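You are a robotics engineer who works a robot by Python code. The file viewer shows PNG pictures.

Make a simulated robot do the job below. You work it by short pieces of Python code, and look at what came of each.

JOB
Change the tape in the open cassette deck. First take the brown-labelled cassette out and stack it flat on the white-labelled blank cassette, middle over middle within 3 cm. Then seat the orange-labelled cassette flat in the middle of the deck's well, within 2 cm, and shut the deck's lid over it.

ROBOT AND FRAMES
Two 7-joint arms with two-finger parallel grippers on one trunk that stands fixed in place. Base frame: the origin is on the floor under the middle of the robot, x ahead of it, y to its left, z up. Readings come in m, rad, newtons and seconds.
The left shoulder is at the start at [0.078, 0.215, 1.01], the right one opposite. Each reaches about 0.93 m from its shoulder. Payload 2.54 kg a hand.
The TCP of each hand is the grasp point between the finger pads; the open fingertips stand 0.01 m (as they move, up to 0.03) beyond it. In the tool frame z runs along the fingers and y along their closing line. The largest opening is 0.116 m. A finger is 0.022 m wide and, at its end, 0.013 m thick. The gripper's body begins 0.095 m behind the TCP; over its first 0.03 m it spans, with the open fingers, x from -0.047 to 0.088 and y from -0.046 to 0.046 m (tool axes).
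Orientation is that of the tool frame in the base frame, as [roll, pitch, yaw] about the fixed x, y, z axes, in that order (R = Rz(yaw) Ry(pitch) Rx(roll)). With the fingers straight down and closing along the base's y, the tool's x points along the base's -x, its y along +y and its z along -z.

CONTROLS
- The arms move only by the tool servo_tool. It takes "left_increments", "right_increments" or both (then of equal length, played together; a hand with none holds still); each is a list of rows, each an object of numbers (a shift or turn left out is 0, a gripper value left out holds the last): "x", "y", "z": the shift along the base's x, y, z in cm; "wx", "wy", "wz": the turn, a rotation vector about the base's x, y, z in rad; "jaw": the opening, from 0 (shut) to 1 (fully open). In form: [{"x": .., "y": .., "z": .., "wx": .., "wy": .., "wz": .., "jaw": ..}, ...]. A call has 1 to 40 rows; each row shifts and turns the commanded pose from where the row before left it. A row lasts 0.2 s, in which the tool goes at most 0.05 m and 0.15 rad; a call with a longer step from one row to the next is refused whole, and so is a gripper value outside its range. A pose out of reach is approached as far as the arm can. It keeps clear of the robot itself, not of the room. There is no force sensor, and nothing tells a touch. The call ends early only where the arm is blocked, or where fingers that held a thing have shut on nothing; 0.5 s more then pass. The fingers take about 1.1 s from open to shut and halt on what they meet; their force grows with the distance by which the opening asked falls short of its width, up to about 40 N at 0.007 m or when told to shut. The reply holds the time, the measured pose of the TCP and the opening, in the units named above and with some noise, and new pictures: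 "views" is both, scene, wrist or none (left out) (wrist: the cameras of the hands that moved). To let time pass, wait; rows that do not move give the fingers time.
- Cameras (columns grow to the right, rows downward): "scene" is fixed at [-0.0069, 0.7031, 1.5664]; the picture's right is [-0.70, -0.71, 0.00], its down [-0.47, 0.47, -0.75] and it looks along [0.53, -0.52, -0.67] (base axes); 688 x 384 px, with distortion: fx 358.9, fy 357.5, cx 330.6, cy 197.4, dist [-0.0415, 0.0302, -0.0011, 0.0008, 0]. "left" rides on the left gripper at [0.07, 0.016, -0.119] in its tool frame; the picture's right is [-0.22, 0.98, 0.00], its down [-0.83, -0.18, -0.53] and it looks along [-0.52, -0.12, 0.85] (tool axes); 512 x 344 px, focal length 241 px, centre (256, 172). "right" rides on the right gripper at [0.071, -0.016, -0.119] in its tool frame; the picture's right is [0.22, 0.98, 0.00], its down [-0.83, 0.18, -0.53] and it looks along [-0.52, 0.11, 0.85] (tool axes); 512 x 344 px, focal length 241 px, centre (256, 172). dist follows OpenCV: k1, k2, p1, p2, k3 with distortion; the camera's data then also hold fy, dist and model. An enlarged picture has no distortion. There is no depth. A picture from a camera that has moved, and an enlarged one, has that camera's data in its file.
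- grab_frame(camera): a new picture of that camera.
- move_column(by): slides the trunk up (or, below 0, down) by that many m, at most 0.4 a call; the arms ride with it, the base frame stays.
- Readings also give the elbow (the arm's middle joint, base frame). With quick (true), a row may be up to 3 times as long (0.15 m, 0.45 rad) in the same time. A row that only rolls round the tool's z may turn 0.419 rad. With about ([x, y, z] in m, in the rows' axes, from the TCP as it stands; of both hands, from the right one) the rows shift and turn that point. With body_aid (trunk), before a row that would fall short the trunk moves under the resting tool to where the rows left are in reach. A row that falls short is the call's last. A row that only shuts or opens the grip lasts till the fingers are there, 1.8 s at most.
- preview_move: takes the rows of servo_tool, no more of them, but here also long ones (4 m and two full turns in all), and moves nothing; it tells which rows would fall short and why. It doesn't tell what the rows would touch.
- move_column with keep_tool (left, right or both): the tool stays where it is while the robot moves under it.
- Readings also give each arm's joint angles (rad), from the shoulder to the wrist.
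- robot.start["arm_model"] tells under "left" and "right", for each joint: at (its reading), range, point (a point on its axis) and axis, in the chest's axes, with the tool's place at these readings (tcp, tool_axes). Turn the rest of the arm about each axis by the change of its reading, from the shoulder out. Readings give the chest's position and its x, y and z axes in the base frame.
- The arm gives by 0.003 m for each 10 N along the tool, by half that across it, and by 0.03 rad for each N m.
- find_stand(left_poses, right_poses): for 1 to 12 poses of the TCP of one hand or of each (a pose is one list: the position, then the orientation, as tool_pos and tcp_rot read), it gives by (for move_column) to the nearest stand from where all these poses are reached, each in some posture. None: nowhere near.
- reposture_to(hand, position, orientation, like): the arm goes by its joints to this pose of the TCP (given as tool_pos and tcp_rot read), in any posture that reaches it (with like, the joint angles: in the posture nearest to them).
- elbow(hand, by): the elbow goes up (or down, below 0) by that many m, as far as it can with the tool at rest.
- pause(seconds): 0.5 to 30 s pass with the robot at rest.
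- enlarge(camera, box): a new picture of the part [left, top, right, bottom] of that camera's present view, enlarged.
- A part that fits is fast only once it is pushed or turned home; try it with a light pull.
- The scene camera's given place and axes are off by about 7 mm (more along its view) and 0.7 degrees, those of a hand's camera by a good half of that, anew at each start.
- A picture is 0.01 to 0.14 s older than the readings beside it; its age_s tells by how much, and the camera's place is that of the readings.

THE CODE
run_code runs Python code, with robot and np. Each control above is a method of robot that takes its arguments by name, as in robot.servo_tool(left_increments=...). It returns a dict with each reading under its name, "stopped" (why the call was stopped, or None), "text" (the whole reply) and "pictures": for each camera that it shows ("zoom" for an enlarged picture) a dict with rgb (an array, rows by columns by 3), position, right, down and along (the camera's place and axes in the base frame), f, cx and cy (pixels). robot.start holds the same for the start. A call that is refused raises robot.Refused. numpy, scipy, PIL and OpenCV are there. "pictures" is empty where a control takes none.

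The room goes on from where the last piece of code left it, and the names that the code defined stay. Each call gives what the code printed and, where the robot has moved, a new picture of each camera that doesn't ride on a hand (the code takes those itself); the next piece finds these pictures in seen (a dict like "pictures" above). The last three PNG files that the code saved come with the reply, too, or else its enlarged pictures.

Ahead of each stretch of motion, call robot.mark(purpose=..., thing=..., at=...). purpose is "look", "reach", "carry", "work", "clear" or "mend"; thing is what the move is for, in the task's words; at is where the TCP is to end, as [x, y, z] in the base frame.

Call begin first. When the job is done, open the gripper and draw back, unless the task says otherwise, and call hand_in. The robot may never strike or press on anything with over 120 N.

Request:
begin()

```text
The code runs in /workdir/runs/start0.
time: 0.0
left_tool_pos: [0.2829, 0.2941, 1.22]
left_tcp_rot: [3.141, 0.001, -3.14]
left_finger_gap: 0.1159
left_joint angles: [0.311, 2.531, 0.407, 1.66, -0.435, 2.011, -2.714]
left_elbow: [0.008, 0.4083, 1.2944]
right_tool_pos: [0.3318, 0.0312, 1.2039]
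right_tcp_rot: [3.14, 0.001, 3.141]
right_finger_gap: 0.116
right_joint angles: [2.449, 0.208, -1.347, 1.389, -0.707, 2.011, -1.648]
right_elbow: [0.2953, -0.2704, 1.2806]
trunk travel left (down, up): [-0.247, 0.042]
chest position: [0.0485, -0.0005, 1.0105]
chest axes: [[1.0, 0.0, 0.0], [0.0, 1.0, 0.0], [0.0, 0.0, 1.0]]
at 0 s; pictures: scene
```

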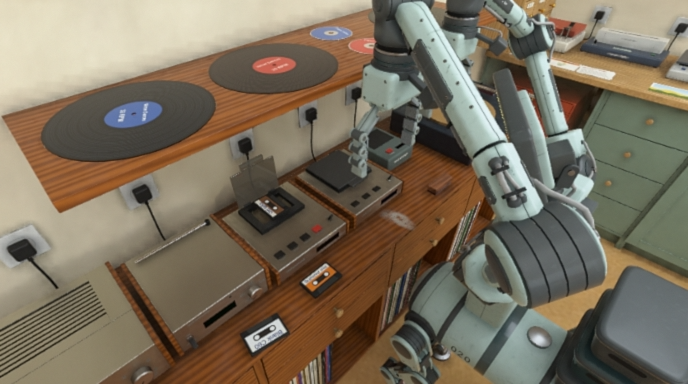

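```python
from PIL import Image
print({k:(v if k not in('pictures','text') else None) for k,v in robot.start.items()})
def save(p,name,scale=1):
    im=Image.fromarray(p['rgb'])
    if scale!=1: im=im.resize((int(im.width*scale),int(im.height*scale)),Image.LANCZOS)
    im.save(name)
def info(p): return {k:v for k,v in p.items() if k!='rgb'}
print(info(robot.start['pictures']['scene']))
z1=robot.enlarge(camera='scene',box=[215,140,355,280])['pictures']['zoom']; save(z1,'z1.png'); print(info(z1),z1['rgb'].shape)
z2=robot.enlarge(camera='scene',box=[230,245,360,375])['pictures']['zoom']; save(z2,'z2.png'); print(info(z2))
l0=robot.grab_frame(camera='left')['pictures']['left']; save(l0,'l0.png',2); print(info(l0))
```

```text
{'stopped': None, 'text': None, 'time': 0.0, 'left_tool_pos': [0.2829, 0.2941, 1.22], 'left_tcp_rot': [3.141, 0.001, -3.14], 'left_finger_gap': 0.1159, 'left_joint angles': [0.311, 2.531, 0.407, 1.66, -0.435, 2.011, -2.714], 'left_elbow': [0.008, 0.4083, 1.2944], 'right_tool_pos': [0.3318, 0.0312, 1.2039], 'right_tcp_rot': [3.14, 0.001, 3.141], 'right_finger_gap': 0.116, 'right_joint angles': [2.449, 0.208, -1.347, 1.389, -0.707, 2.011, -1.648], 'right_elbow': [0.2953, -0.2704, 1.2806], 'trunk travel left (down, up)': [-0.247, 0.042], 'chest position': [0.0485, -0.0005, 1.0105], 'chest axes': [[1.0, 0.0, 0.0], [0.0, 1.0, 0.0], [0.0, 0.0, 1.0]], 'pictures': None, 'arm_model': {'left': {'at': [0.31049, 2.53038, 0.40719, 1.65894, -0.43441, 2.00992, -2.71486], 'range': [[-1.15192, 2.96706], [-0.40143, 2.56563], [-2.56563, 2.56563], [0.03491, 2.51327], [-2.86234, 2.86234], [-2.00713, 2.00713], [-3.00197, 3.00197]], 'point': [[0.03, 0.1506, 0.0], [0.03, 0.215, 0.0], [0.0037, 0.2753, 0.0819], [-0.0415, 0.4094, 0.2829], [0.0446, 0.3796, 0.3457], [0.2351, 0.2932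, 0.4442], [0.2351, 0.2932, 0.3892]], 'axis': [[0.0, -1.0, 0.0], [0.9522, 0.0, 0.3055], [0.2502, -0.5738, -0.7798], [0.538, 0.752, -0.3808], [-0.8238, 0.3736, -0.4263], [0.413, 0.9107, -0.0001], [-0.0011, 0.0006, 1.0]], 'slides': [False, False, False, False, False, False, False], 'tcp': [0.2353, 0.2931, 0.2092], 'tool_axes': [[-1.0, -0.001, -0.001], [-0.001, 1.0, -0.0006], [0.0011, -0.0006, -1.0]]}, 'right': {'at': [2.44922, 0.207, -1.34705, 1.38998, -0.70668, 2.00992, -1.64742], 'range': [[-1.15192, 2.96706], [-0.40143, 2.56563], [-2.56563, 2.56563], [0.03491, 2.51327], [-2.86234, 2.86234], [-2.00713, 2.00713], [-3.00197, 3.00197]], 'point': [[0.03, -0.1506, 0.0], [0.03, -0.215, 0.0], [0.0956, -0.2366, 0.0791], [0.2478, -0.2678, 0.2696], [0.2679, -0.1772, 0.3298], [0.2841, 0.0313, 0.4284], [0.2841, 0.0313, 0.3734]], 'axis': [[0.0, -1.0, 0.0], [0.7698, 0.0, -0.6383], [0.6247, -0.2055, 0.7533], [-0.7797, -0.2172, 0.5873], [0.0701, 0.9017, 0.4266], [-0.997, 0.0775, 0.0], [0.0001, 0.0016, -1.0]], 'slides': [False, False, False, False, False, False, False], 'tcp': [0.2841, 0.0316, 0.1934], 'tool_axes': [[-1.0, 0.0009, -0.0001], [0.0009, 1.0, 0.0016], [0.0001, 0.0016, -1.0]]}}}
{'position': array([-0.0069,  0.7031,  1.5664]), 'right': array([-0.7021, -0.7121,  0.    ]), 'down': array([-0.4748,  0.4681, -0.7453]), 'along': array([ 0.5307, -0.5233, -0.6667]), 'f': 358.9, 'cx': 330.6, 'cy': 197.4, 'fy': 357.5, 'dist': array([-0.0415,  0.0302, -0.0011,  0.0008,  0.    ]), 'model': 'radial', 'age_s': 0.018}
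{'position': array([-0.0069,  0.7031,  1.5664]), 'right': array([-0.7021, -0.7121,  0.    ]), 'down': array([-0.4748,  0.4681, -0.7453]), 'along': array([ 0.5307, -0.5233, -0.6667]), 'f': 970.1, 'cx': 468.2, 'cy': 156.2, 'age_s': 0.018} (382, 688, 3)
{'position': array([-0.0069,  0.7031,  1.5664]), 'right': array([-0.7021, -0.7121,  0.    ]), 'down': array([-0.4748,  0.4681, -0.7453]), 'along': array([ 0.5307, -0.5233, -0.6667]), 'f': 1033.3, 'cx': 448.1, 'cy': -137.9, 'age_s': 0.018}
{'position': array([0.2123, 0.3072, 1.3374]), 'right': array([ 0.2159,  0.9764, -0.0013]), 'down': array([ 0.8253, -0.1818,  0.5347]), 'along': array([ 0.5219, -0.1164, -0.845 ]), 'f': 240.6, 'cx': 256.0, 'cy': 172.0, 'age_s': 0.016}
at 0 s; pictures: z1.png, z2.png, l0.png
```

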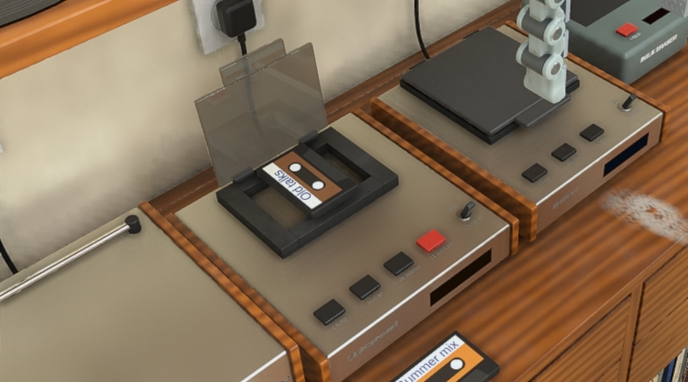

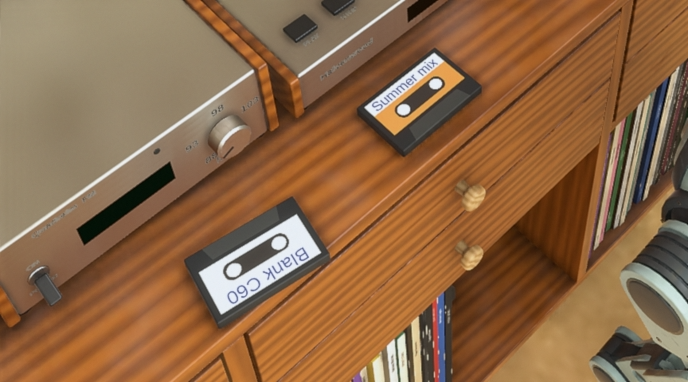

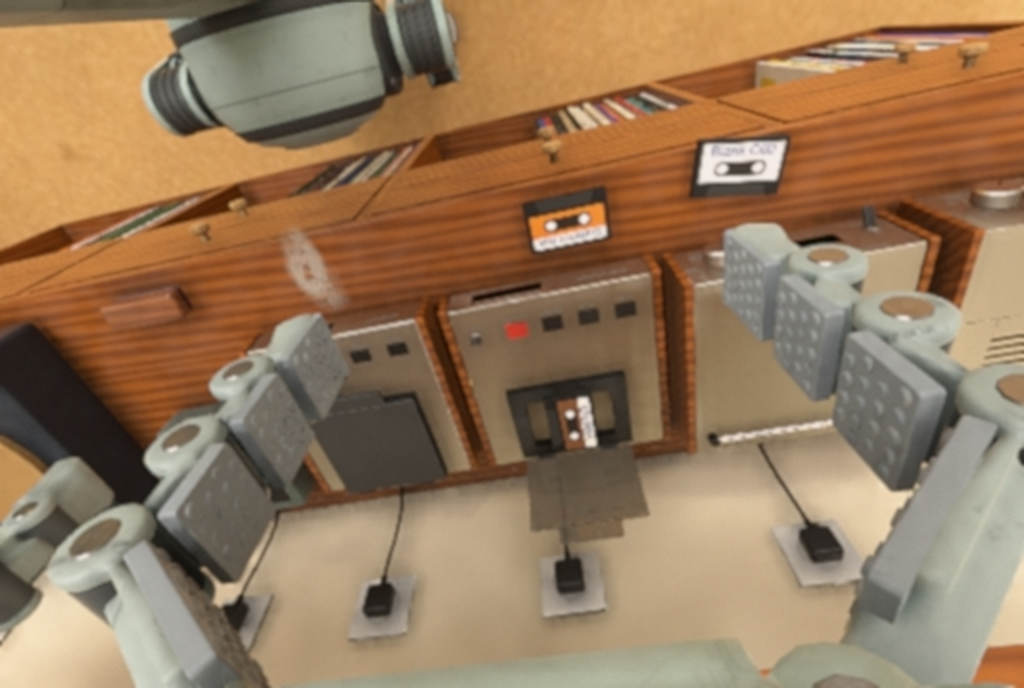

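```python
z3=robot.enlarge(camera='left',box=[240,170,340,280])['pictures']['zoom']; save(z3,'z3.png',2); print(info(z3),z3['rgb'].shape)
z4=robot.enlarge(camera='left',box=[250,55,405,140])['pictures']['zoom']; save(z4,'z4.png',2); print(info(z4))
r0=robot.grab_frame(camera='right')['pictures']['right']; save(r0,'r0.png',2); print(info(r0))
```

```text
{'position': array([0.2123, 0.3072, 1.3374]), 'right': array([ 0.2159,  0.9764, -0.0013]), 'down': array([ 0.8253, -0.1818,  0.5347]), 'along': array([ 0.5219, -0.1164, -0.845 ]), 'f': 752.5, 'cx': 149.7, 'cy': 6.3, 'age_s': 0.016} (344, 512, 3)
{'position': array([0.2123, 0.3072, 1.3374]), 'right': array([ 0.2159,  0.9764, -0.0013]), 'down': array([ 0.8253, -0.1818,  0.5347]), 'along': array([ 0.5219, -0.1164, -0.845 ]), 'f': 794.9, 'cx': 19.8, 'cy': 418.1, 'age_s': 0.016}
{'position': array([0.2618, 0.0163, 1.3222]), 'right': array([-0.2131,  0.977 ,  0.0025]), 'down': array([0.8269, 0.179 , 0.5332]), 'along': array([ 0.5205,  0.1157, -0.846 ]), 'f': 240.6, 'cx': 256.0, 'cy': 172.0, 'age_s': 0.018}
at 0 s; pictures: z3.png, z4.png, r0.png
```

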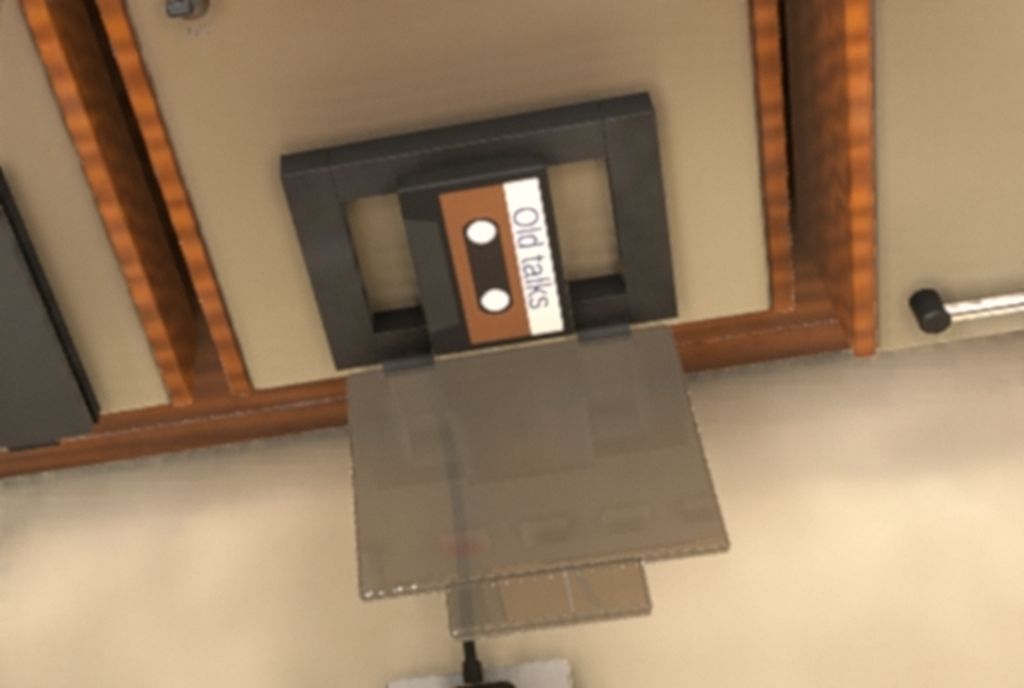

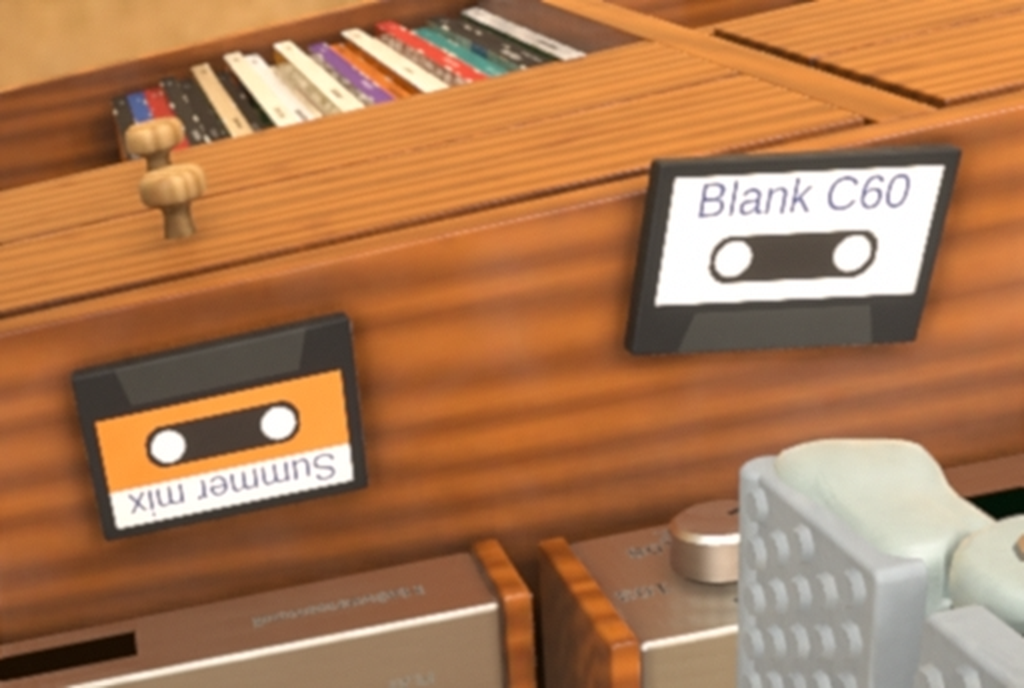

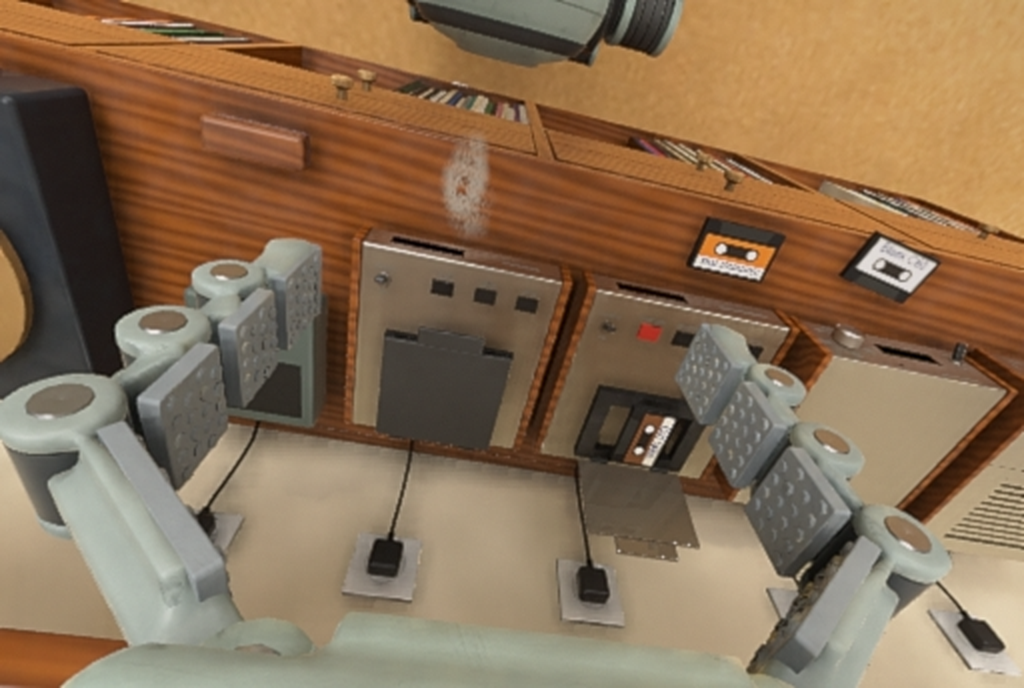

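```python
z5=robot.enlarge(camera='scene',box=[220,150,320,240])['pictures']['zoom']; save(z5,'z5.png',2); print(info(z5),z5['rgb'].shape)
save(z2,'z2b.png',2)
save(robot.start['pictures']['scene'],'s0.png',2)
```

```text
{'position': array([-0.0069,  0.7031,  1.5664]), 'right': array([-0.7021, -0.7121,  0.    ]), 'down': array([-0.4748,  0.4681, -0.7453]), 'along': array([ 0.5307, -0.5233, -0.6667]), 'f': 1511.2, 'cx': 600.3, 'cy': 201.0, 'age_s': 0.018} (382, 688, 3)
at 0 s; pictures: z5.png, z2b.png, s0.png
```

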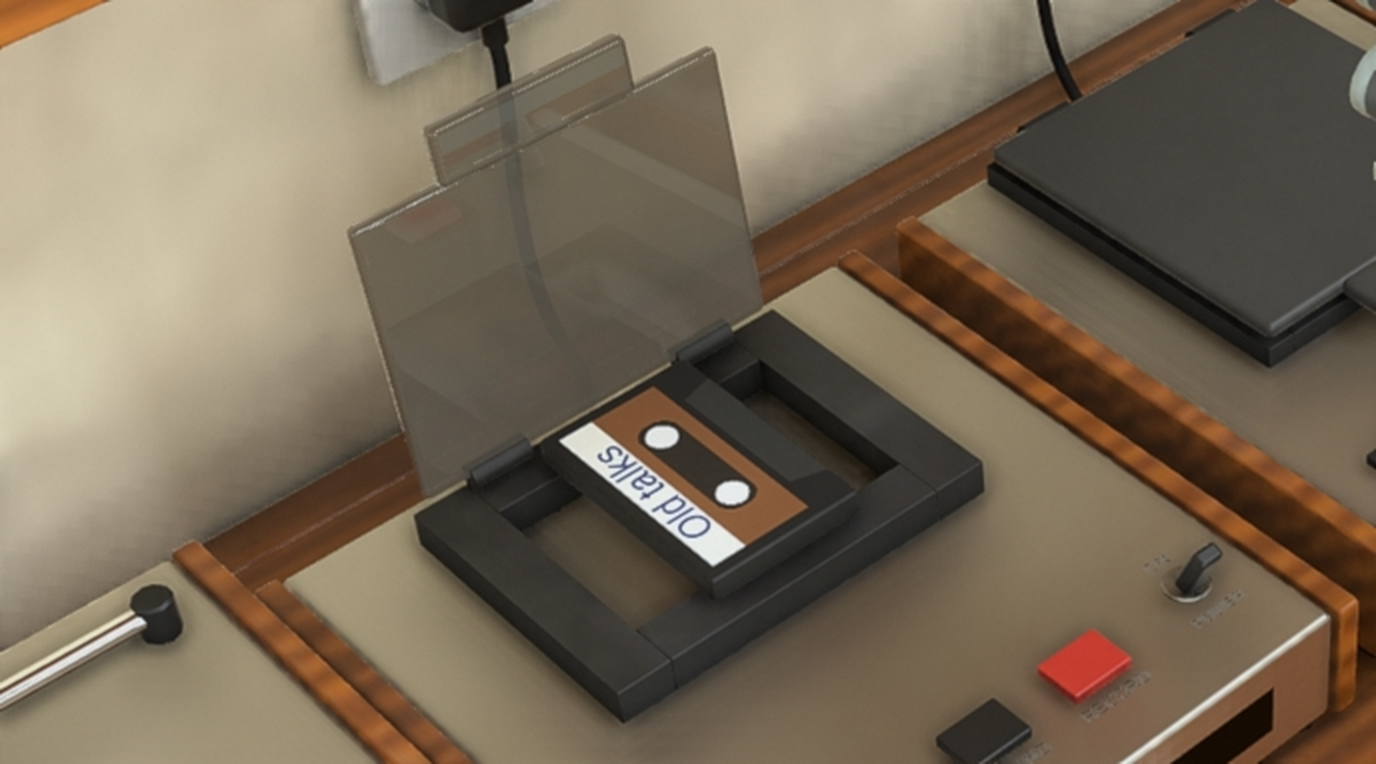

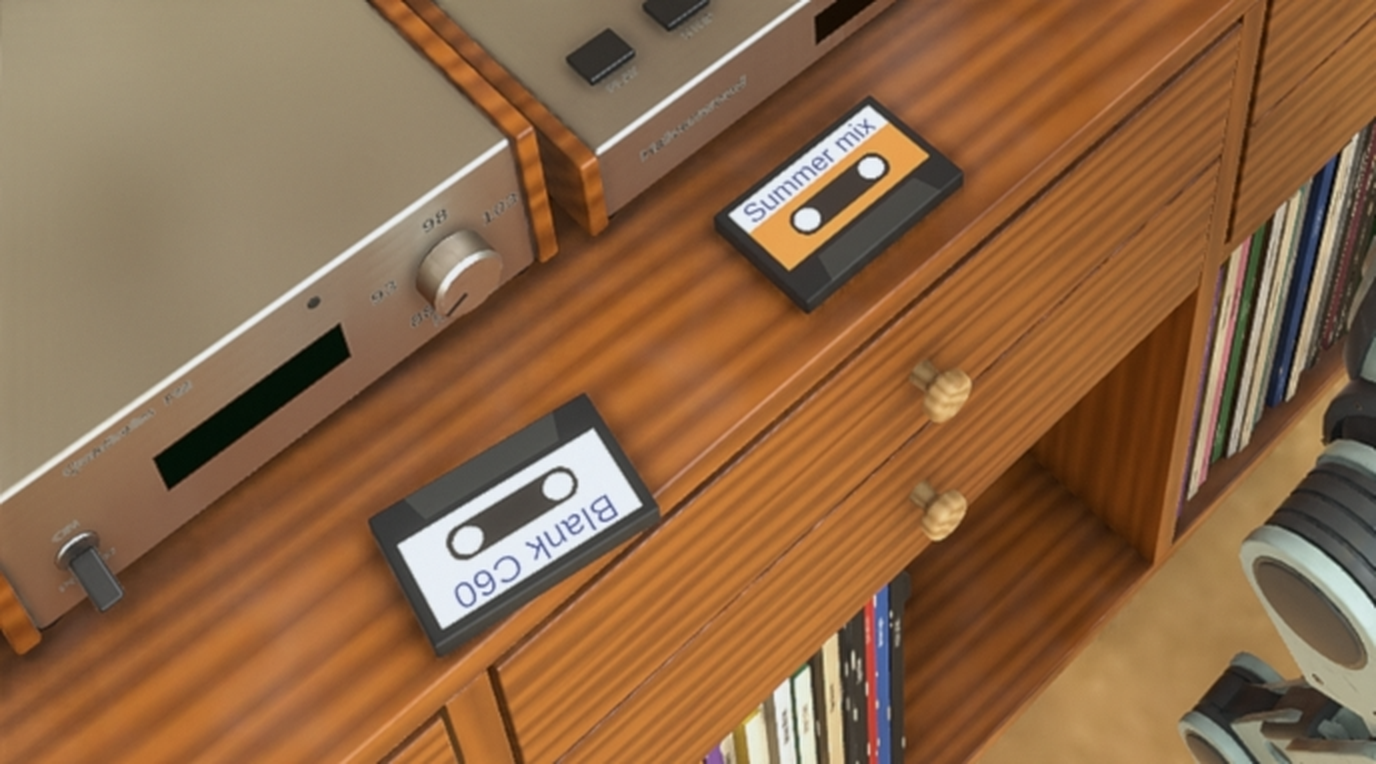

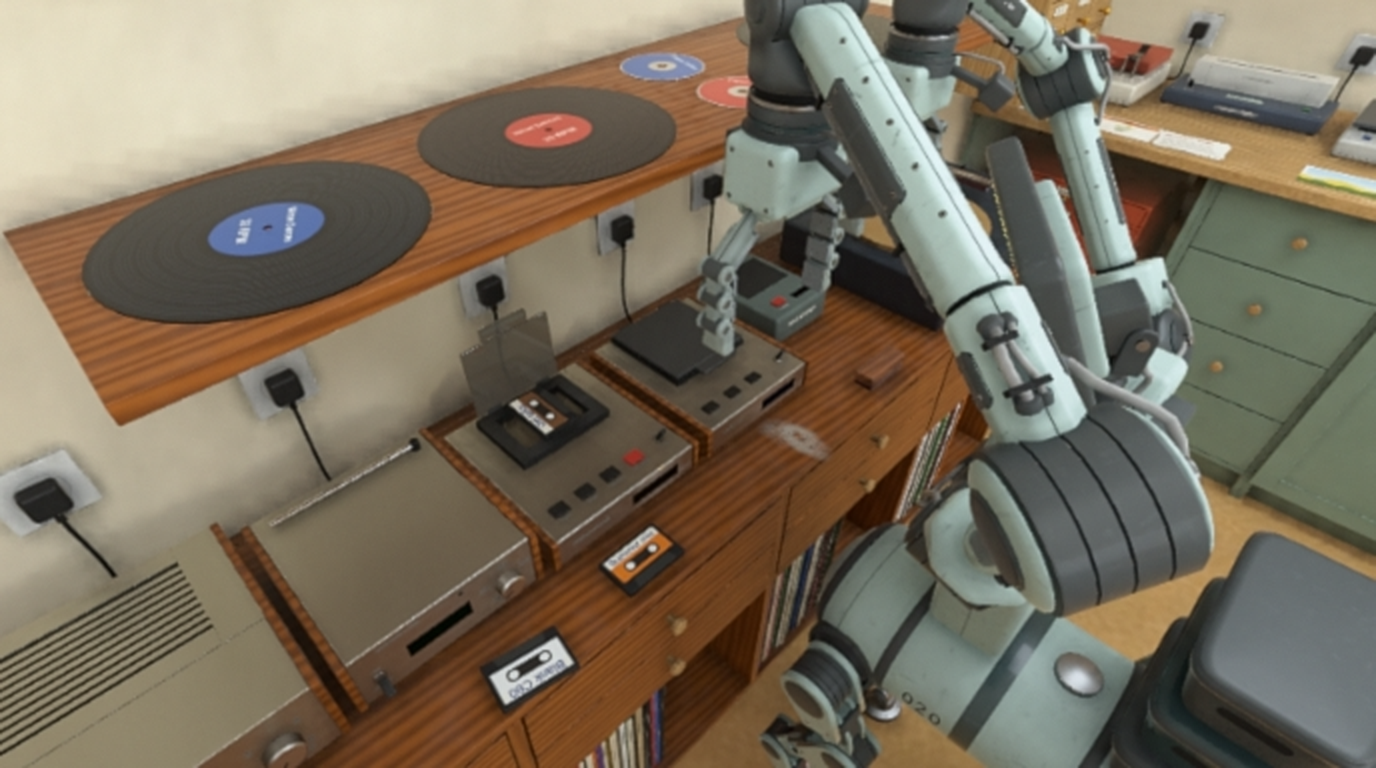

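```python
z6=robot.enlarge(camera='right',box=[275,185,365,290])['pictures']['zoom']; save(z6,'z6.png',2); print(info(z6))
z7=robot.enlarge(camera='right',box=[335,95,480,160])['pictures']['zoom']; save(z7,'z7.png',2); print(info(z7))
```

```text
{'position': array([0.2618, 0.0163, 1.3222]), 'right': array([-0.2131,  0.977 ,  0.0025]), 'down': array([0.8269, 0.179 , 0.5332]), 'along': array([ 0.5205,  0.1157, -0.846 ]), 'f': 788.4, 'cx': 46.3, 'cy': -42.6, 'age_s': 0.018}
{'position': array([0.2618, 0.0163, 1.3222]), 'right': array([-0.2131,  0.977 ,  0.0025]), 'down': array([0.8269, 0.179 , 0.5332]), 'along': array([ 0.5205,  0.1157, -0.846 ]), 'f': 849.7, 'cx': -279.0, 'cy': 329.1, 'age_s': 0.018}
at 0 s; pictures: z6.png, z7.png
```

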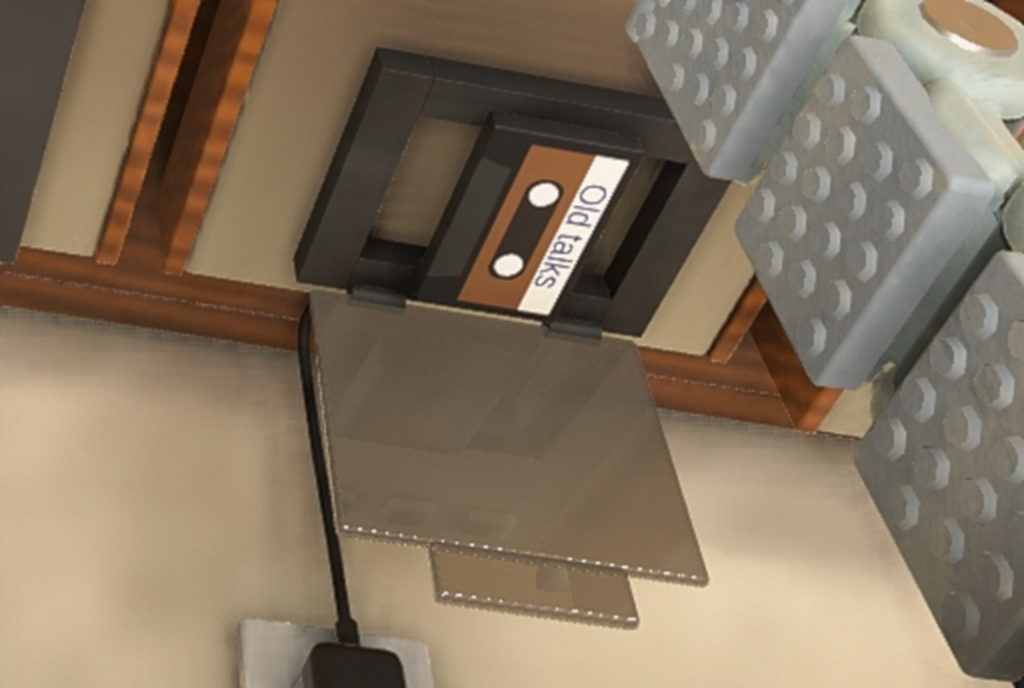

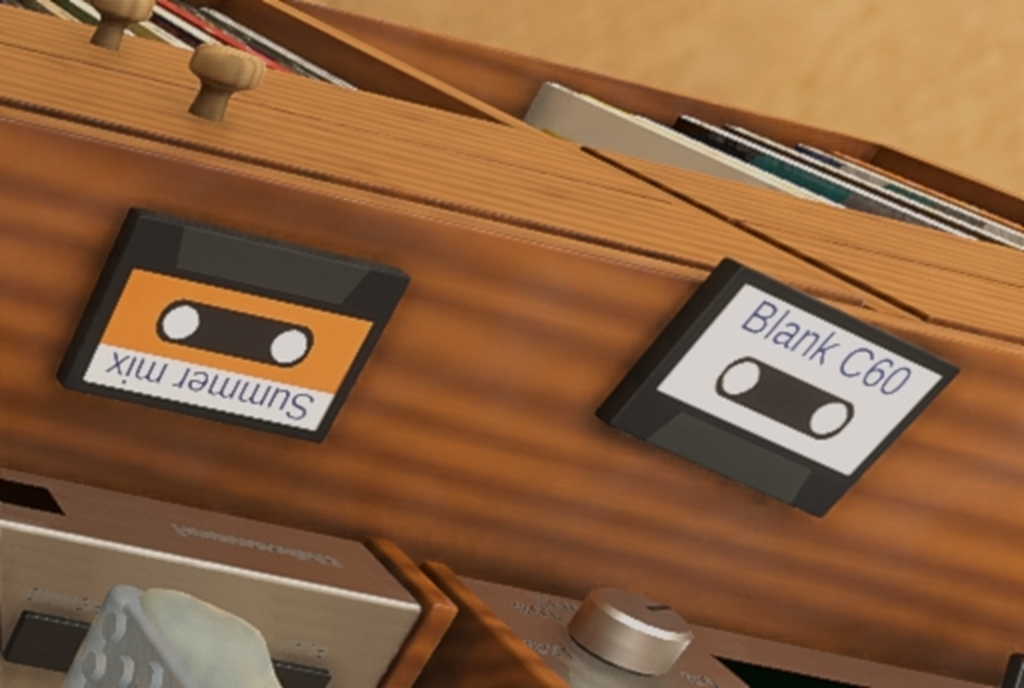

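```python
from scipy.spatial.transform import Rotation as Rot
from scipy.optimize import least_squares
np.set_printoptions(precision=4,suppress=True,linewidth=150)
def ray(p,uv,s=2):
    u,v=uv[0]/s,uv[1]/s
    d=np.array(p['along'])+np.array(p['right'])*(u-p['cx'])/p['f']+np.array(p['down'])*(v-p['cy'])/p.get('fy',p['f'])
    return np.array(p['position']),d/np.linalg.norm(d)
def tri(obs):
    A=np.zeros((3,3));b=np.zeros(3)
    rs=[ray(p,uv) for p,uv in obs]
    for o,d in rs:
        M=np.eye(3)-np.outer(d,d);A+=M;b+=M@o
    X=np.linalg.solve(A,b)
    return X,[round(1000*np.linalg.norm(np.cross(X-o,d)),1) for o,d in rs]
def onz(p,uv,z,s=2):
    o,d=ray(p,uv,s);return o+d*(z-o[2])/d[2]
P={
'b_hubF':[(z5,(733,492)),(z3,(481,232)),(z6,(544,195))],
'b_hubB':[(z5,(661,436)),(z3,(495,301)),(z6,(509,265))],
'b_lFL':[(z5,(715,567)),(z3,(538,177)),(z6,(629,161))],
'b_lFR':[(z5,(806,508)),(z3,(439,194)),(z6,(531,145))],
'b_lBL':[(z5,(559,439)),(z3,(563,332)),(z6,(550,316))],
'b_lBR':[(z5,(654,387)),(z3,(472,343)),(z6,(458,299))],
'f_FR':[(z5,(983,463)),(z3,(283,177)),(z6,(379,68))],
'f_BR':[(z5,(773,311)),(z3,(335,369)),(z6,(298,279))],
'f_BL':[(z5,(416,516)),(z3,(677,316)),(z6,(641,337))],
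'f_FL':[(z5,(620,693)),(z3,(653,109))],
'lid_L':[(z5,(350,232)),(z3,(729,547)),(z6,(708,581))],
'lid_R':[(z5,(711,47)),(z3,(361,597)),(z6,(341,531))],
'tab_L':[(z5,(426,129)),(z3,(651,610)),(z6,(637,625))],
'tab_R':[(z5,(619,36)),(z3,(452,635)),(z6,(438,599))],
'o_hubR':[(z2,(872,167)),(z4,(167,445)),(z7,(180,322))],
'o_hubL':[(z2,(807,219)),(z4,(278,422)),(z7,(289,345))],
'w_hubR':[(z2,(559,485)),(z4,(733,259)),(z7,(740,378))],
'w_hubL':[(z2,(466,541)),(z4,(853,254)),(z7,(831,418))],
'o_lBR':[(z2,(868,106)),(z4,(116,529)),(z7,(83,381))],
'o_lBL':[(z2,(728,214)),(z4,(353,481)),(z7,(316,431))],
'o_lFR':[(z2,(929,155)),(z4,(96,422)),(z7,(134,269))],
'o_lFL':[(z2,(789,270)),(z4,(341,370)),(z7,(372,322))],
'w_lBR':[(z2,(594,429)),(z4,(655,306)),(z7,(658,390))],
'w_lBL':[(z2,(398,546)),(z4,(914,293)),(z7,(849,475))],
'w_lFR':[(z2,(642,505)),(z4,(674,178)),(z7,(746,284))],
'w_lFL':[(z2,(443,628)),(z4,(945,165)),(z7,(943,376))],
}
for k,o in P.items(): print(k,*tri(o))
```

```text
b_hubF [0.6444 0.2882 0.8462] [np.float64(2.4), np.float64(4.3), np.float64(2.1)]
b_hubB [0.685  0.2883 0.8458] [np.float64(2.5), np.float64(4.0), np.float64(1.7)]
b_lFL [0.6204 0.3153 0.8457] [np.float64(2.5), np.float64(4.8), np.float64(2.6)]
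b_lFR [0.6217 0.2744 0.8447] [np.float64(2.4), np.float64(4.4), np.float64(2.2)]
b_lBL [0.7086 0.3152 0.8468] [np.float64(2.2), np.float64(3.7), np.float64(1.7)]
b_lBR [0.7082 0.2743 0.8456] [np.float64(2.4), np.float64(4.1), np.float64(1.8)]
f_FR [0.6061 0.209  0.8335] [np.float64(2.6), np.float64(4.6), np.float64(2.2)]
f_BR [0.7226 0.2092 0.834 ] [np.float64(2.4), np.float64(3.6), np.float64(1.3)]
f_BL [0.7237 0.3672 0.834 ] [np.float64(2.3), np.float64(4.4), np.float64(2.3)]
f_FL [0.5965 0.3694 0.8435] [np.float64(2.6), np.float64(2.6)]
lid_L [0.7339 0.3619 0.9503] [np.float64(3.1), np.float64(4.1), np.float64(1.7)]
lid_R [0.7329 0.2149 0.9512] [np.float64(3.1), np.float64(3.9), np.float64(1.1)]
tab_L [0.7359 0.3268 0.9722] [np.float64(3.3), np.float64(4.2), np.float64(1.6)]
tab_R [0.7357 0.2497 0.9719] [np.float64(2.9), np.float64(4.1), np.float64(1.4)]
o_hubR [0.4105 0.3081 0.7749] [np.float64(2.1), np.float64(5.3), np.float64(3.7)]
o_hubL [0.4107 0.3486 0.7745] [np.float64(2.1), np.float64(5.1), np.float64(3.5)]
w_hubR [0.3881 0.5073 0.7746] [np.float64(1.8), np.float64(5.5), np.float64(4.2)]
w_hubL [0.3952 0.5479 0.7742] [np.float64(1.6), np.float64(5.0), np.float64(3.8)]
o_lBR [0.4378 0.2844 0.7744] [np.float64(1.7), np.float64(4.5), np.float64(3.4)]
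o_lBL [0.438  0.3725 0.7751] [np.float64(1.9), np.float64(4.8), np.float64(3.4)]
o_lFR [0.3965 0.2847 0.7753] [np.float64(2.1), np.float64(5.2), np.float64(3.7)]
o_lFL [0.397  0.3726 0.7744] [np.float64(2.1), np.float64(5.4), np.float64(3.8)]
w_lBR [0.398  0.4816 0.7746] [np.float64(1.6), np.float64(5.0), np.float64(4.1)]
w_lBL [0.413  0.5686 0.7742] [np.float64(1.6), np.float64(5.2), np.float64(4.2)]
w_lFR [0.3576 0.4885 0.7745] [np.float64(1.7), np.float64(5.4), np.float64(4.2)]
w_lFL [0.3724 0.5752 0.7752] [np.float64(1.7), np.float64(5.4), np.float64(4.3)]
at 0 s; pictures: none, as the robot has not moved
```

```python
import cv2
s0=robot.start['pictures']['scene']
def ray(p,uv,s=2):
    u,v=uv[0]/s,uv[1]/s
    if 'dist' in p:
        K=np.array([[p['f'],0,p['cx']],[0,p['fy'],p['cy']],[0,0,1]])
        x,y=cv2.undistortPoints(np.array([[[u,v]]],float),K,np.array(p['dist']))[0,0]
    else: x,y=(u-p['cx'])/p['f'],(v-p['cy'])/p['f']
    d=np.array(p['along'])+np.array(p['right'])*x+np.array(p['down'])*y
    return np.array(p['position']),d/np.linalg.norm(d)
print('socket corner', tri([(s0,(459,275)),(l0,(605,608)),(r0,(624,626))]))
print('socket corner', tri([(s0,(505,258)),(l0,(543,617)),(r0,(563,620))]))
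def onx(p,uv,x,s=2):
    o,d=ray(p,uv,s);return o+d*(x-o[0])/d[0]
for xw in (0.79,0.8,0.81,0.82):
    A=onx(s0,(5,233),xw);print(xw,A,onz(s0,(112,405),A[2]),onz(s0,(720,145),A[2]), onx(s0,(120,427),onz(s0,(112,405),A[2])[0]))
z8=robot.enlarge(camera='scene',box=[0,70,230,230])['pictures']['zoom']; save(z8,'z8.png',2)
z9=robot.enlarge(camera='scene',box=[320,0,480,200])['pictures']['zoom']; save(z9,'z9.png',2)
for z in (1.15,1.2,1.25): print(onz(l0,(1000,648),z),onz(r0,(40,630),z))
```

```text
socket corner (array([0.8365, 0.2874, 1.0008]), [np.float64(2.2), np.float64(3.6), np.float64(1.6)])
socket corner (array([0.8352, 0.2079, 1.0009]), [np.float64(3.0), np.float64(2.1), np.float64(2.8)])
0.79 [0.79   0.7218 1.2598] [0.4767 0.72   1.2598] [0.4767 0.139  1.2598] [0.4767 0.7234 1.2424]
0.8 [0.8    0.7221 1.256 ] [0.4827 0.7203 1.256 ] [0.4828 0.1319 1.256 ] [0.4827 0.7237 1.2383]
0.81 [0.81   0.7223 1.2521] [0.4888 0.7205 1.2521] [0.4889 0.1248 1.2521] [0.4888 0.7239 1.2342]
0.82 [0.82   0.7225 1.2483] [0.4949 0.7207 1.2483] [0.495  0.1177 1.2483] [0.4949 0.7242 1.2302]
[0.6775 0.5869 1.15  ] [ 0.6574 -0.2222  1.15  ]
[0.5534 0.5123 1.2   ] [ 0.5425 -0.153   1.2   ]
[0.4292 0.4376 1.25  ] [ 0.4276 -0.0837  1.25  ]
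at 0 s; pictures: z8.png, z9.png
```

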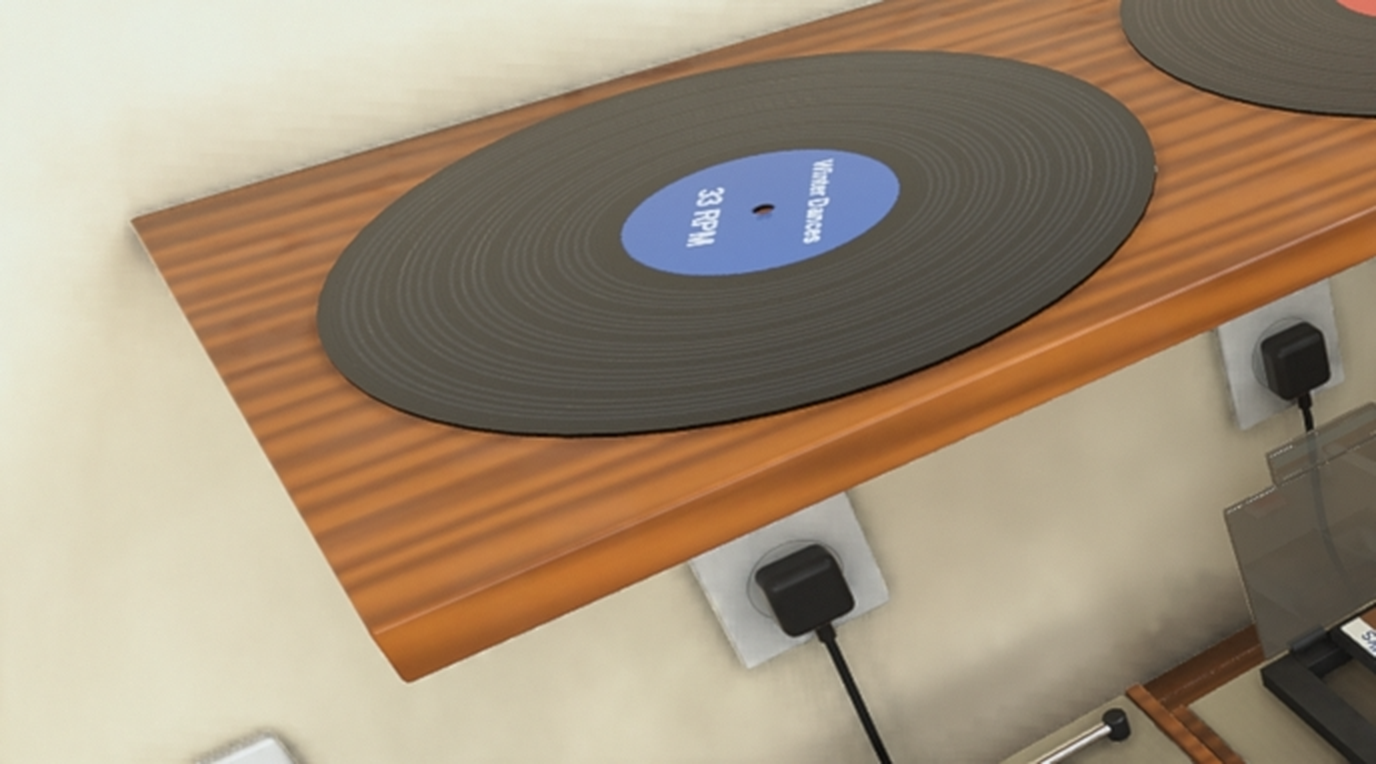

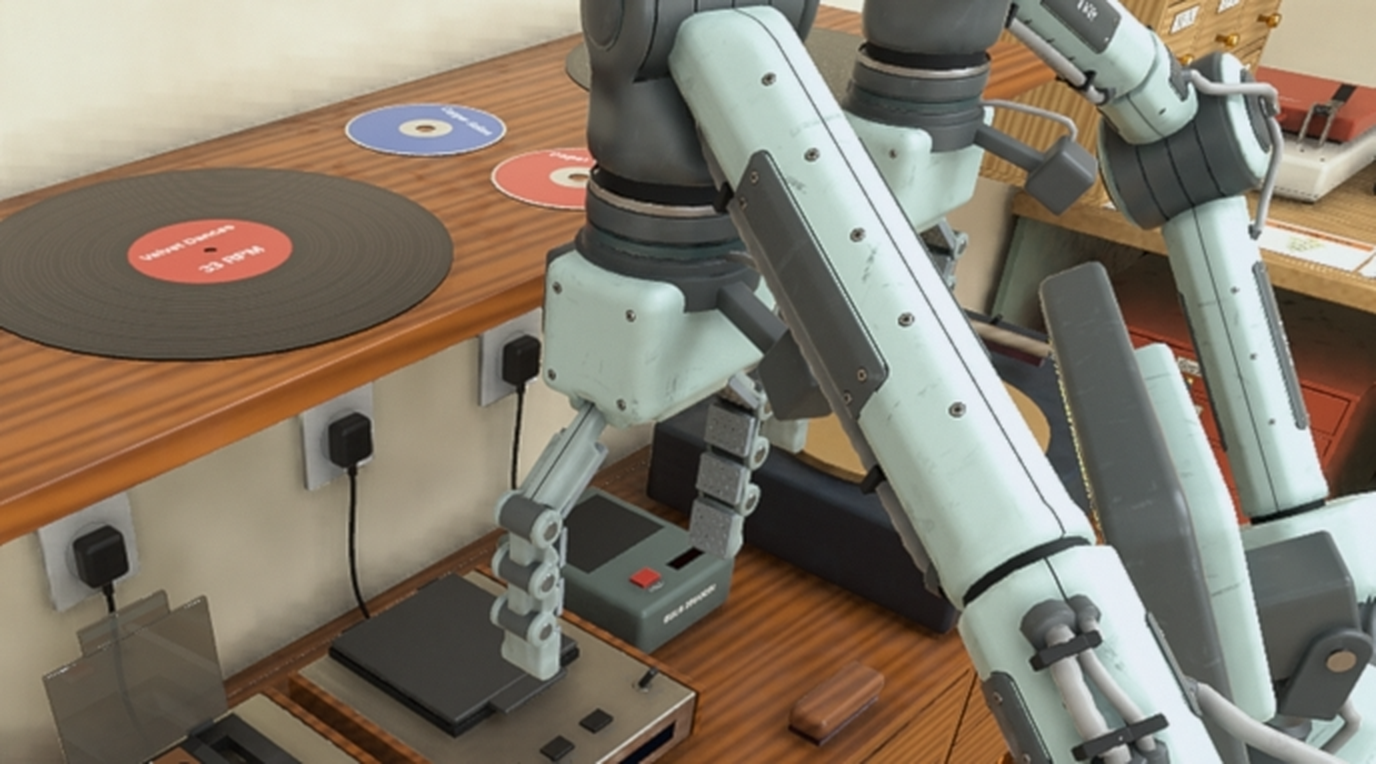

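```python
za=robot.enlarge(camera='scene',box=[235,180,310,240])['pictures']['zoom']; save(za,'za.png',2); print(info(za))
zb=robot.enlarge(camera='left',box=[245,180,325,235])['pictures']['zoom']; save(zb,'zb.png',2); print(info(zb))
for n,uv in dict(FL=(636,630),FR=(899,462),BR=(760,360),BL=(497,513),oFL=(620,693),oFR=(983,463),oBR=(773,311),oBL=(416,516)).items(): print(n,onz(z5,uv,0.834))
r=robot.preview_move(left_increments=[dict(x=12,z=-28),dict(x=25,z=-4),dict(z=-4.5)])
print(r['text'])
print({k:v for k,v in r.items() if k!='text'})
```

```text
{'position': array([-0.0069,  0.7031,  1.5664]), 'right': array([-0.7021, -0.7121,  0.    ]), 'down': array([-0.4748,  0.4681, -0.7453]), 'along': array([ 0.5307, -0.5233, -0.6667]), 'f': 2266.8, 'cx': 712.3, 'cy': 110.5, 'age_s': 0.018}
{'position': array([0.2123, 0.3072, 1.3374]), 'right': array([ 0.2159,  0.9764, -0.0013]), 'down': array([ 0.8253, -0.1818,  0.5347]), 'along': array([ 0.5219, -0.1164, -0.845 ]), 'f': 1505.1, 'cx': 74.6, 'cy': -50.0, 'age_s': 0.016}
FL [0.6273 0.3435 0.834 ]
FR [0.6286 0.2271 0.834 ]
BR [0.7069 0.2277 0.834 ]
BL [0.7072 0.344  0.834 ]
oFL [0.6079 0.3645 0.834 ]
oFR [0.6072 0.2061 0.834 ]
oBR [0.7256 0.2067 0.834 ]
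oBL [0.7258 0.365  0.834 ]
every row is in reach
{'stopped': None, 'every row is in reach': '', 'pictures': {}}
at 0 s; pictures: scene, za.png, zb.png
```

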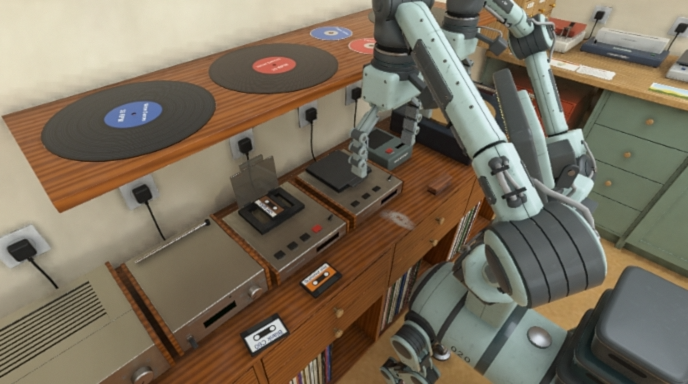

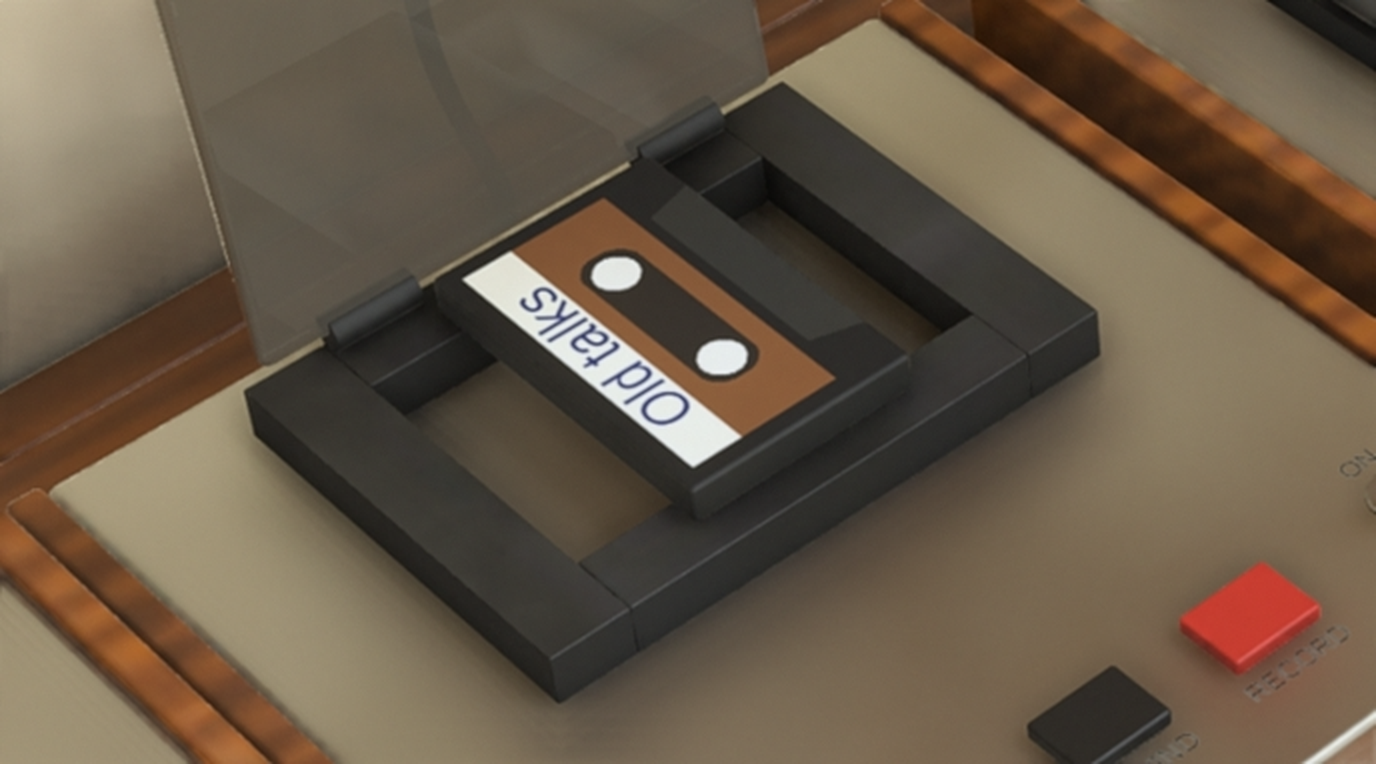

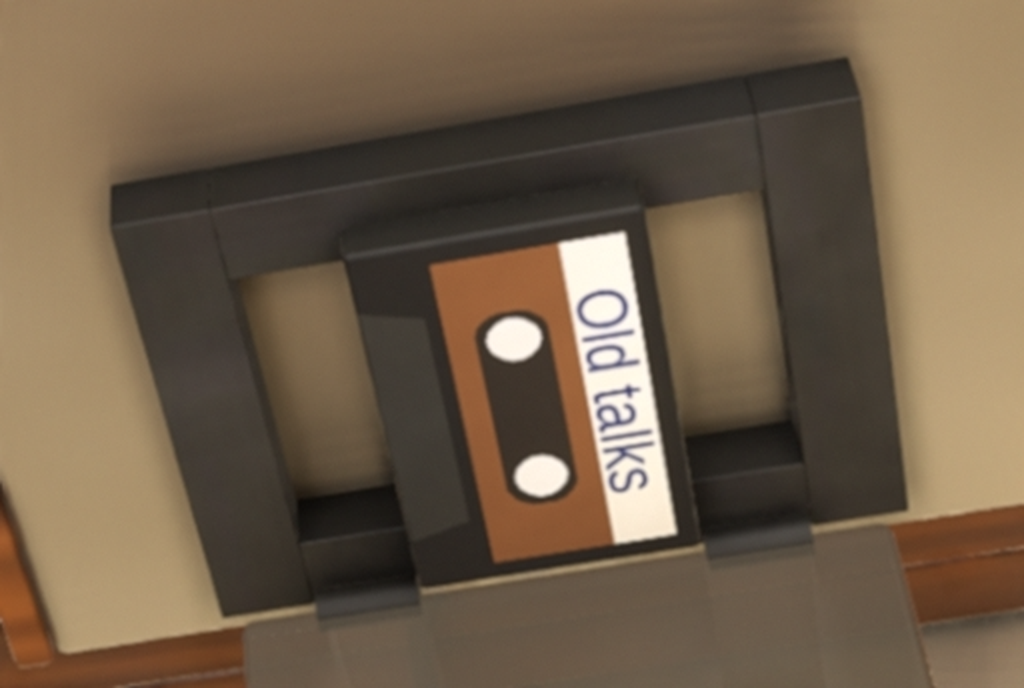

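```python
for n,uv in dict(FL=(692,488),FR=(908,355),BR=(642,157),BL=(435,278),lFL=(695,467),lFR=(836,378),lBR=(604,198),lBL=(462,278)).items(): print('cas',n,onz(za,uv,0.846))
for n,uv in dict(FL=(642,206),FR=(345,260),BR=(421,586),BL=(698,541),lFL=(626,231),lFR=(430,266),lBR=(494,563),lBL=(677,534)).items(): print('casL',n,onz(zb,uv,0.846))
for n,uv in dict(FL=(577,564),FR=(973,314),BR=(763,158),BL=(370,388),oFL=(553,660),oFR=(1098,312)).items(): print('well',n,onz(za,uv,0.834))
print('frame bottom',onx(za,(560,703),onz(za,(553,660),0.834)[0]),onx(za,(1100,354),onz(za,(1098,312),0.834)[0]))
print('hinge',tri([(za,(334,332)),(zb,(811,534))]),tri([(za,(718,113)),(zb,(316,608))]))
AM=robot.start['arm_model']['left']
def fk(q,chest=np.array([0.0485,-0.0005,1.0105])):
    R=np.eye(3);t=np.zeros(3);pts=[]
    for i in range(7):
        p=np.array(AM['point'][i]);a=np.array(AM['axis'][i]);a=a/np.linalg.norm(a)
        pts.append(R@p+t+chest)
        Ri=Rot.from_rotvec(a*(q[i]-AM['at'][i])).as_matrix()
        t=R@(p-Ri@p)+t;R=R@Ri
    return R@np.array(AM['tcp'])+t+chest,R@np.array(AM['tool_axes']).T,np.array(pts)
print(fk(robot.start['left_joint angles']))
zc=robot.enlarge(camera='left',box=[340,95,512,260])['pictures']['zoom']; save(zc,'zc.png',2); print(info(zc))
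zd=robot.enlarge(camera='left',box=[20,145,190,300])['pictures']['zoom']; save(zd,'zd.png',2); print(info(zd))
ze=robot.enlarge(camera='scene',box=[335,90,435,185])['pictures']['zoom']; save(ze,'ze.png',2); print(info(ze))
```

```text
cas FL [0.6178 0.3172 0.846 ]
cas FR [0.6172 0.2551 0.846 ]
cas BR [0.7162 0.2563 0.846 ]
cas BL [0.7155 0.3174 0.846 ]
cas lFL [0.6226 0.3126 0.846 ]
cas lFR [0.6229 0.2718 0.846 ]
cas lBR [0.7105 0.2719 0.846 ]
cas lBL [0.7111 0.3129 0.846 ]
casL FL [0.6107 0.3227 0.846 ]
casL FR [0.6115 0.2603 0.846 ]
casL BR [0.7079 0.2599 0.846 ]
casL BL [0.7075 0.3226 0.846 ]
casL lFL [0.6165 0.3186 0.846 ]
casL lFR [0.6169 0.2773 0.846 ]
casL lBR [0.7044 0.2771 0.846 ]
casL lBL [0.7043 0.3183 0.846 ]
well FL [0.6272 0.3438 0.834 ]
well FR [0.6277 0.2276 0.834 ]
well BR [0.707  0.2279 0.834 ]
well BL [0.7069 0.3439 0.834 ]
well oFL [0.6074 0.365  0.834 ]
well oFR [0.6074 0.2061 0.834 ]
frame bottom [0.6074 0.3653 0.8203] [0.6074 0.2063 0.8204]
hinge (array([0.7106, 0.3473, 0.8491]), [np.float64(2.1), np.float64(2.1)]) (array([0.7109, 0.2355, 0.848 ]), [np.float64(2.3), np.float64(2.3)])
(array([0.2834, 0.2927, 1.2195]), array([[-1.    , -0.002 , -0.0001],
       [-0.002 ,  1.    ,  0.0014],
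       [ 0.0002,  0.0014, -1.    ]]), array([[0.0785, 0.1501, 1.0105],
       [0.0785, 0.2145, 1.0105],
       [0.0521, 0.2747, 1.0924],
       [0.0068, 0.4087, 1.2935],
       [0.0929, 0.3788, 1.3562],
       [0.2835, 0.2923, 1.4545],
       [0.2834, 0.2924, 1.3995]]))
{'position': array([0.2123, 0.3072, 1.3374]), 'right': array([ 0.2159,  0.9764, -0.0013]), 'down': array([ 0.8253, -0.1818,  0.5347]), 'along': array([ 0.5219, -0.1164, -0.845 ]), 'f': 501.7, 'cx': -21.7, 'cy': 160.5, 'age_s': 0.016}
{'position': array([0.2123, 0.3072, 1.3374]), 'right': array([ 0.2159,  0.9764, -0.0013]), 'down': array([ 0.8253, -0.1818,  0.5347]), 'along': array([ 0.5219, -0.1164, -0.845 ]), 'f': 534.1, 'cx': 568.2, 'cy': 59.9, 'age_s': 0.016}
{'position': array([-0.0069,  0.7031,  1.5664]), 'right': array([-0.7021, -0.7121,  0.    ]), 'down': array([-0.4748,  0.4681, -0.7453]), 'along': array([ 0.5307, -0.5233, -0.6667]), 'f': 1431.9, 'cx': 125.9, 'cy': 432.0, 'age_s': 0.018}
at 0 s; pictures: zc.png, zd.png, ze.png
```

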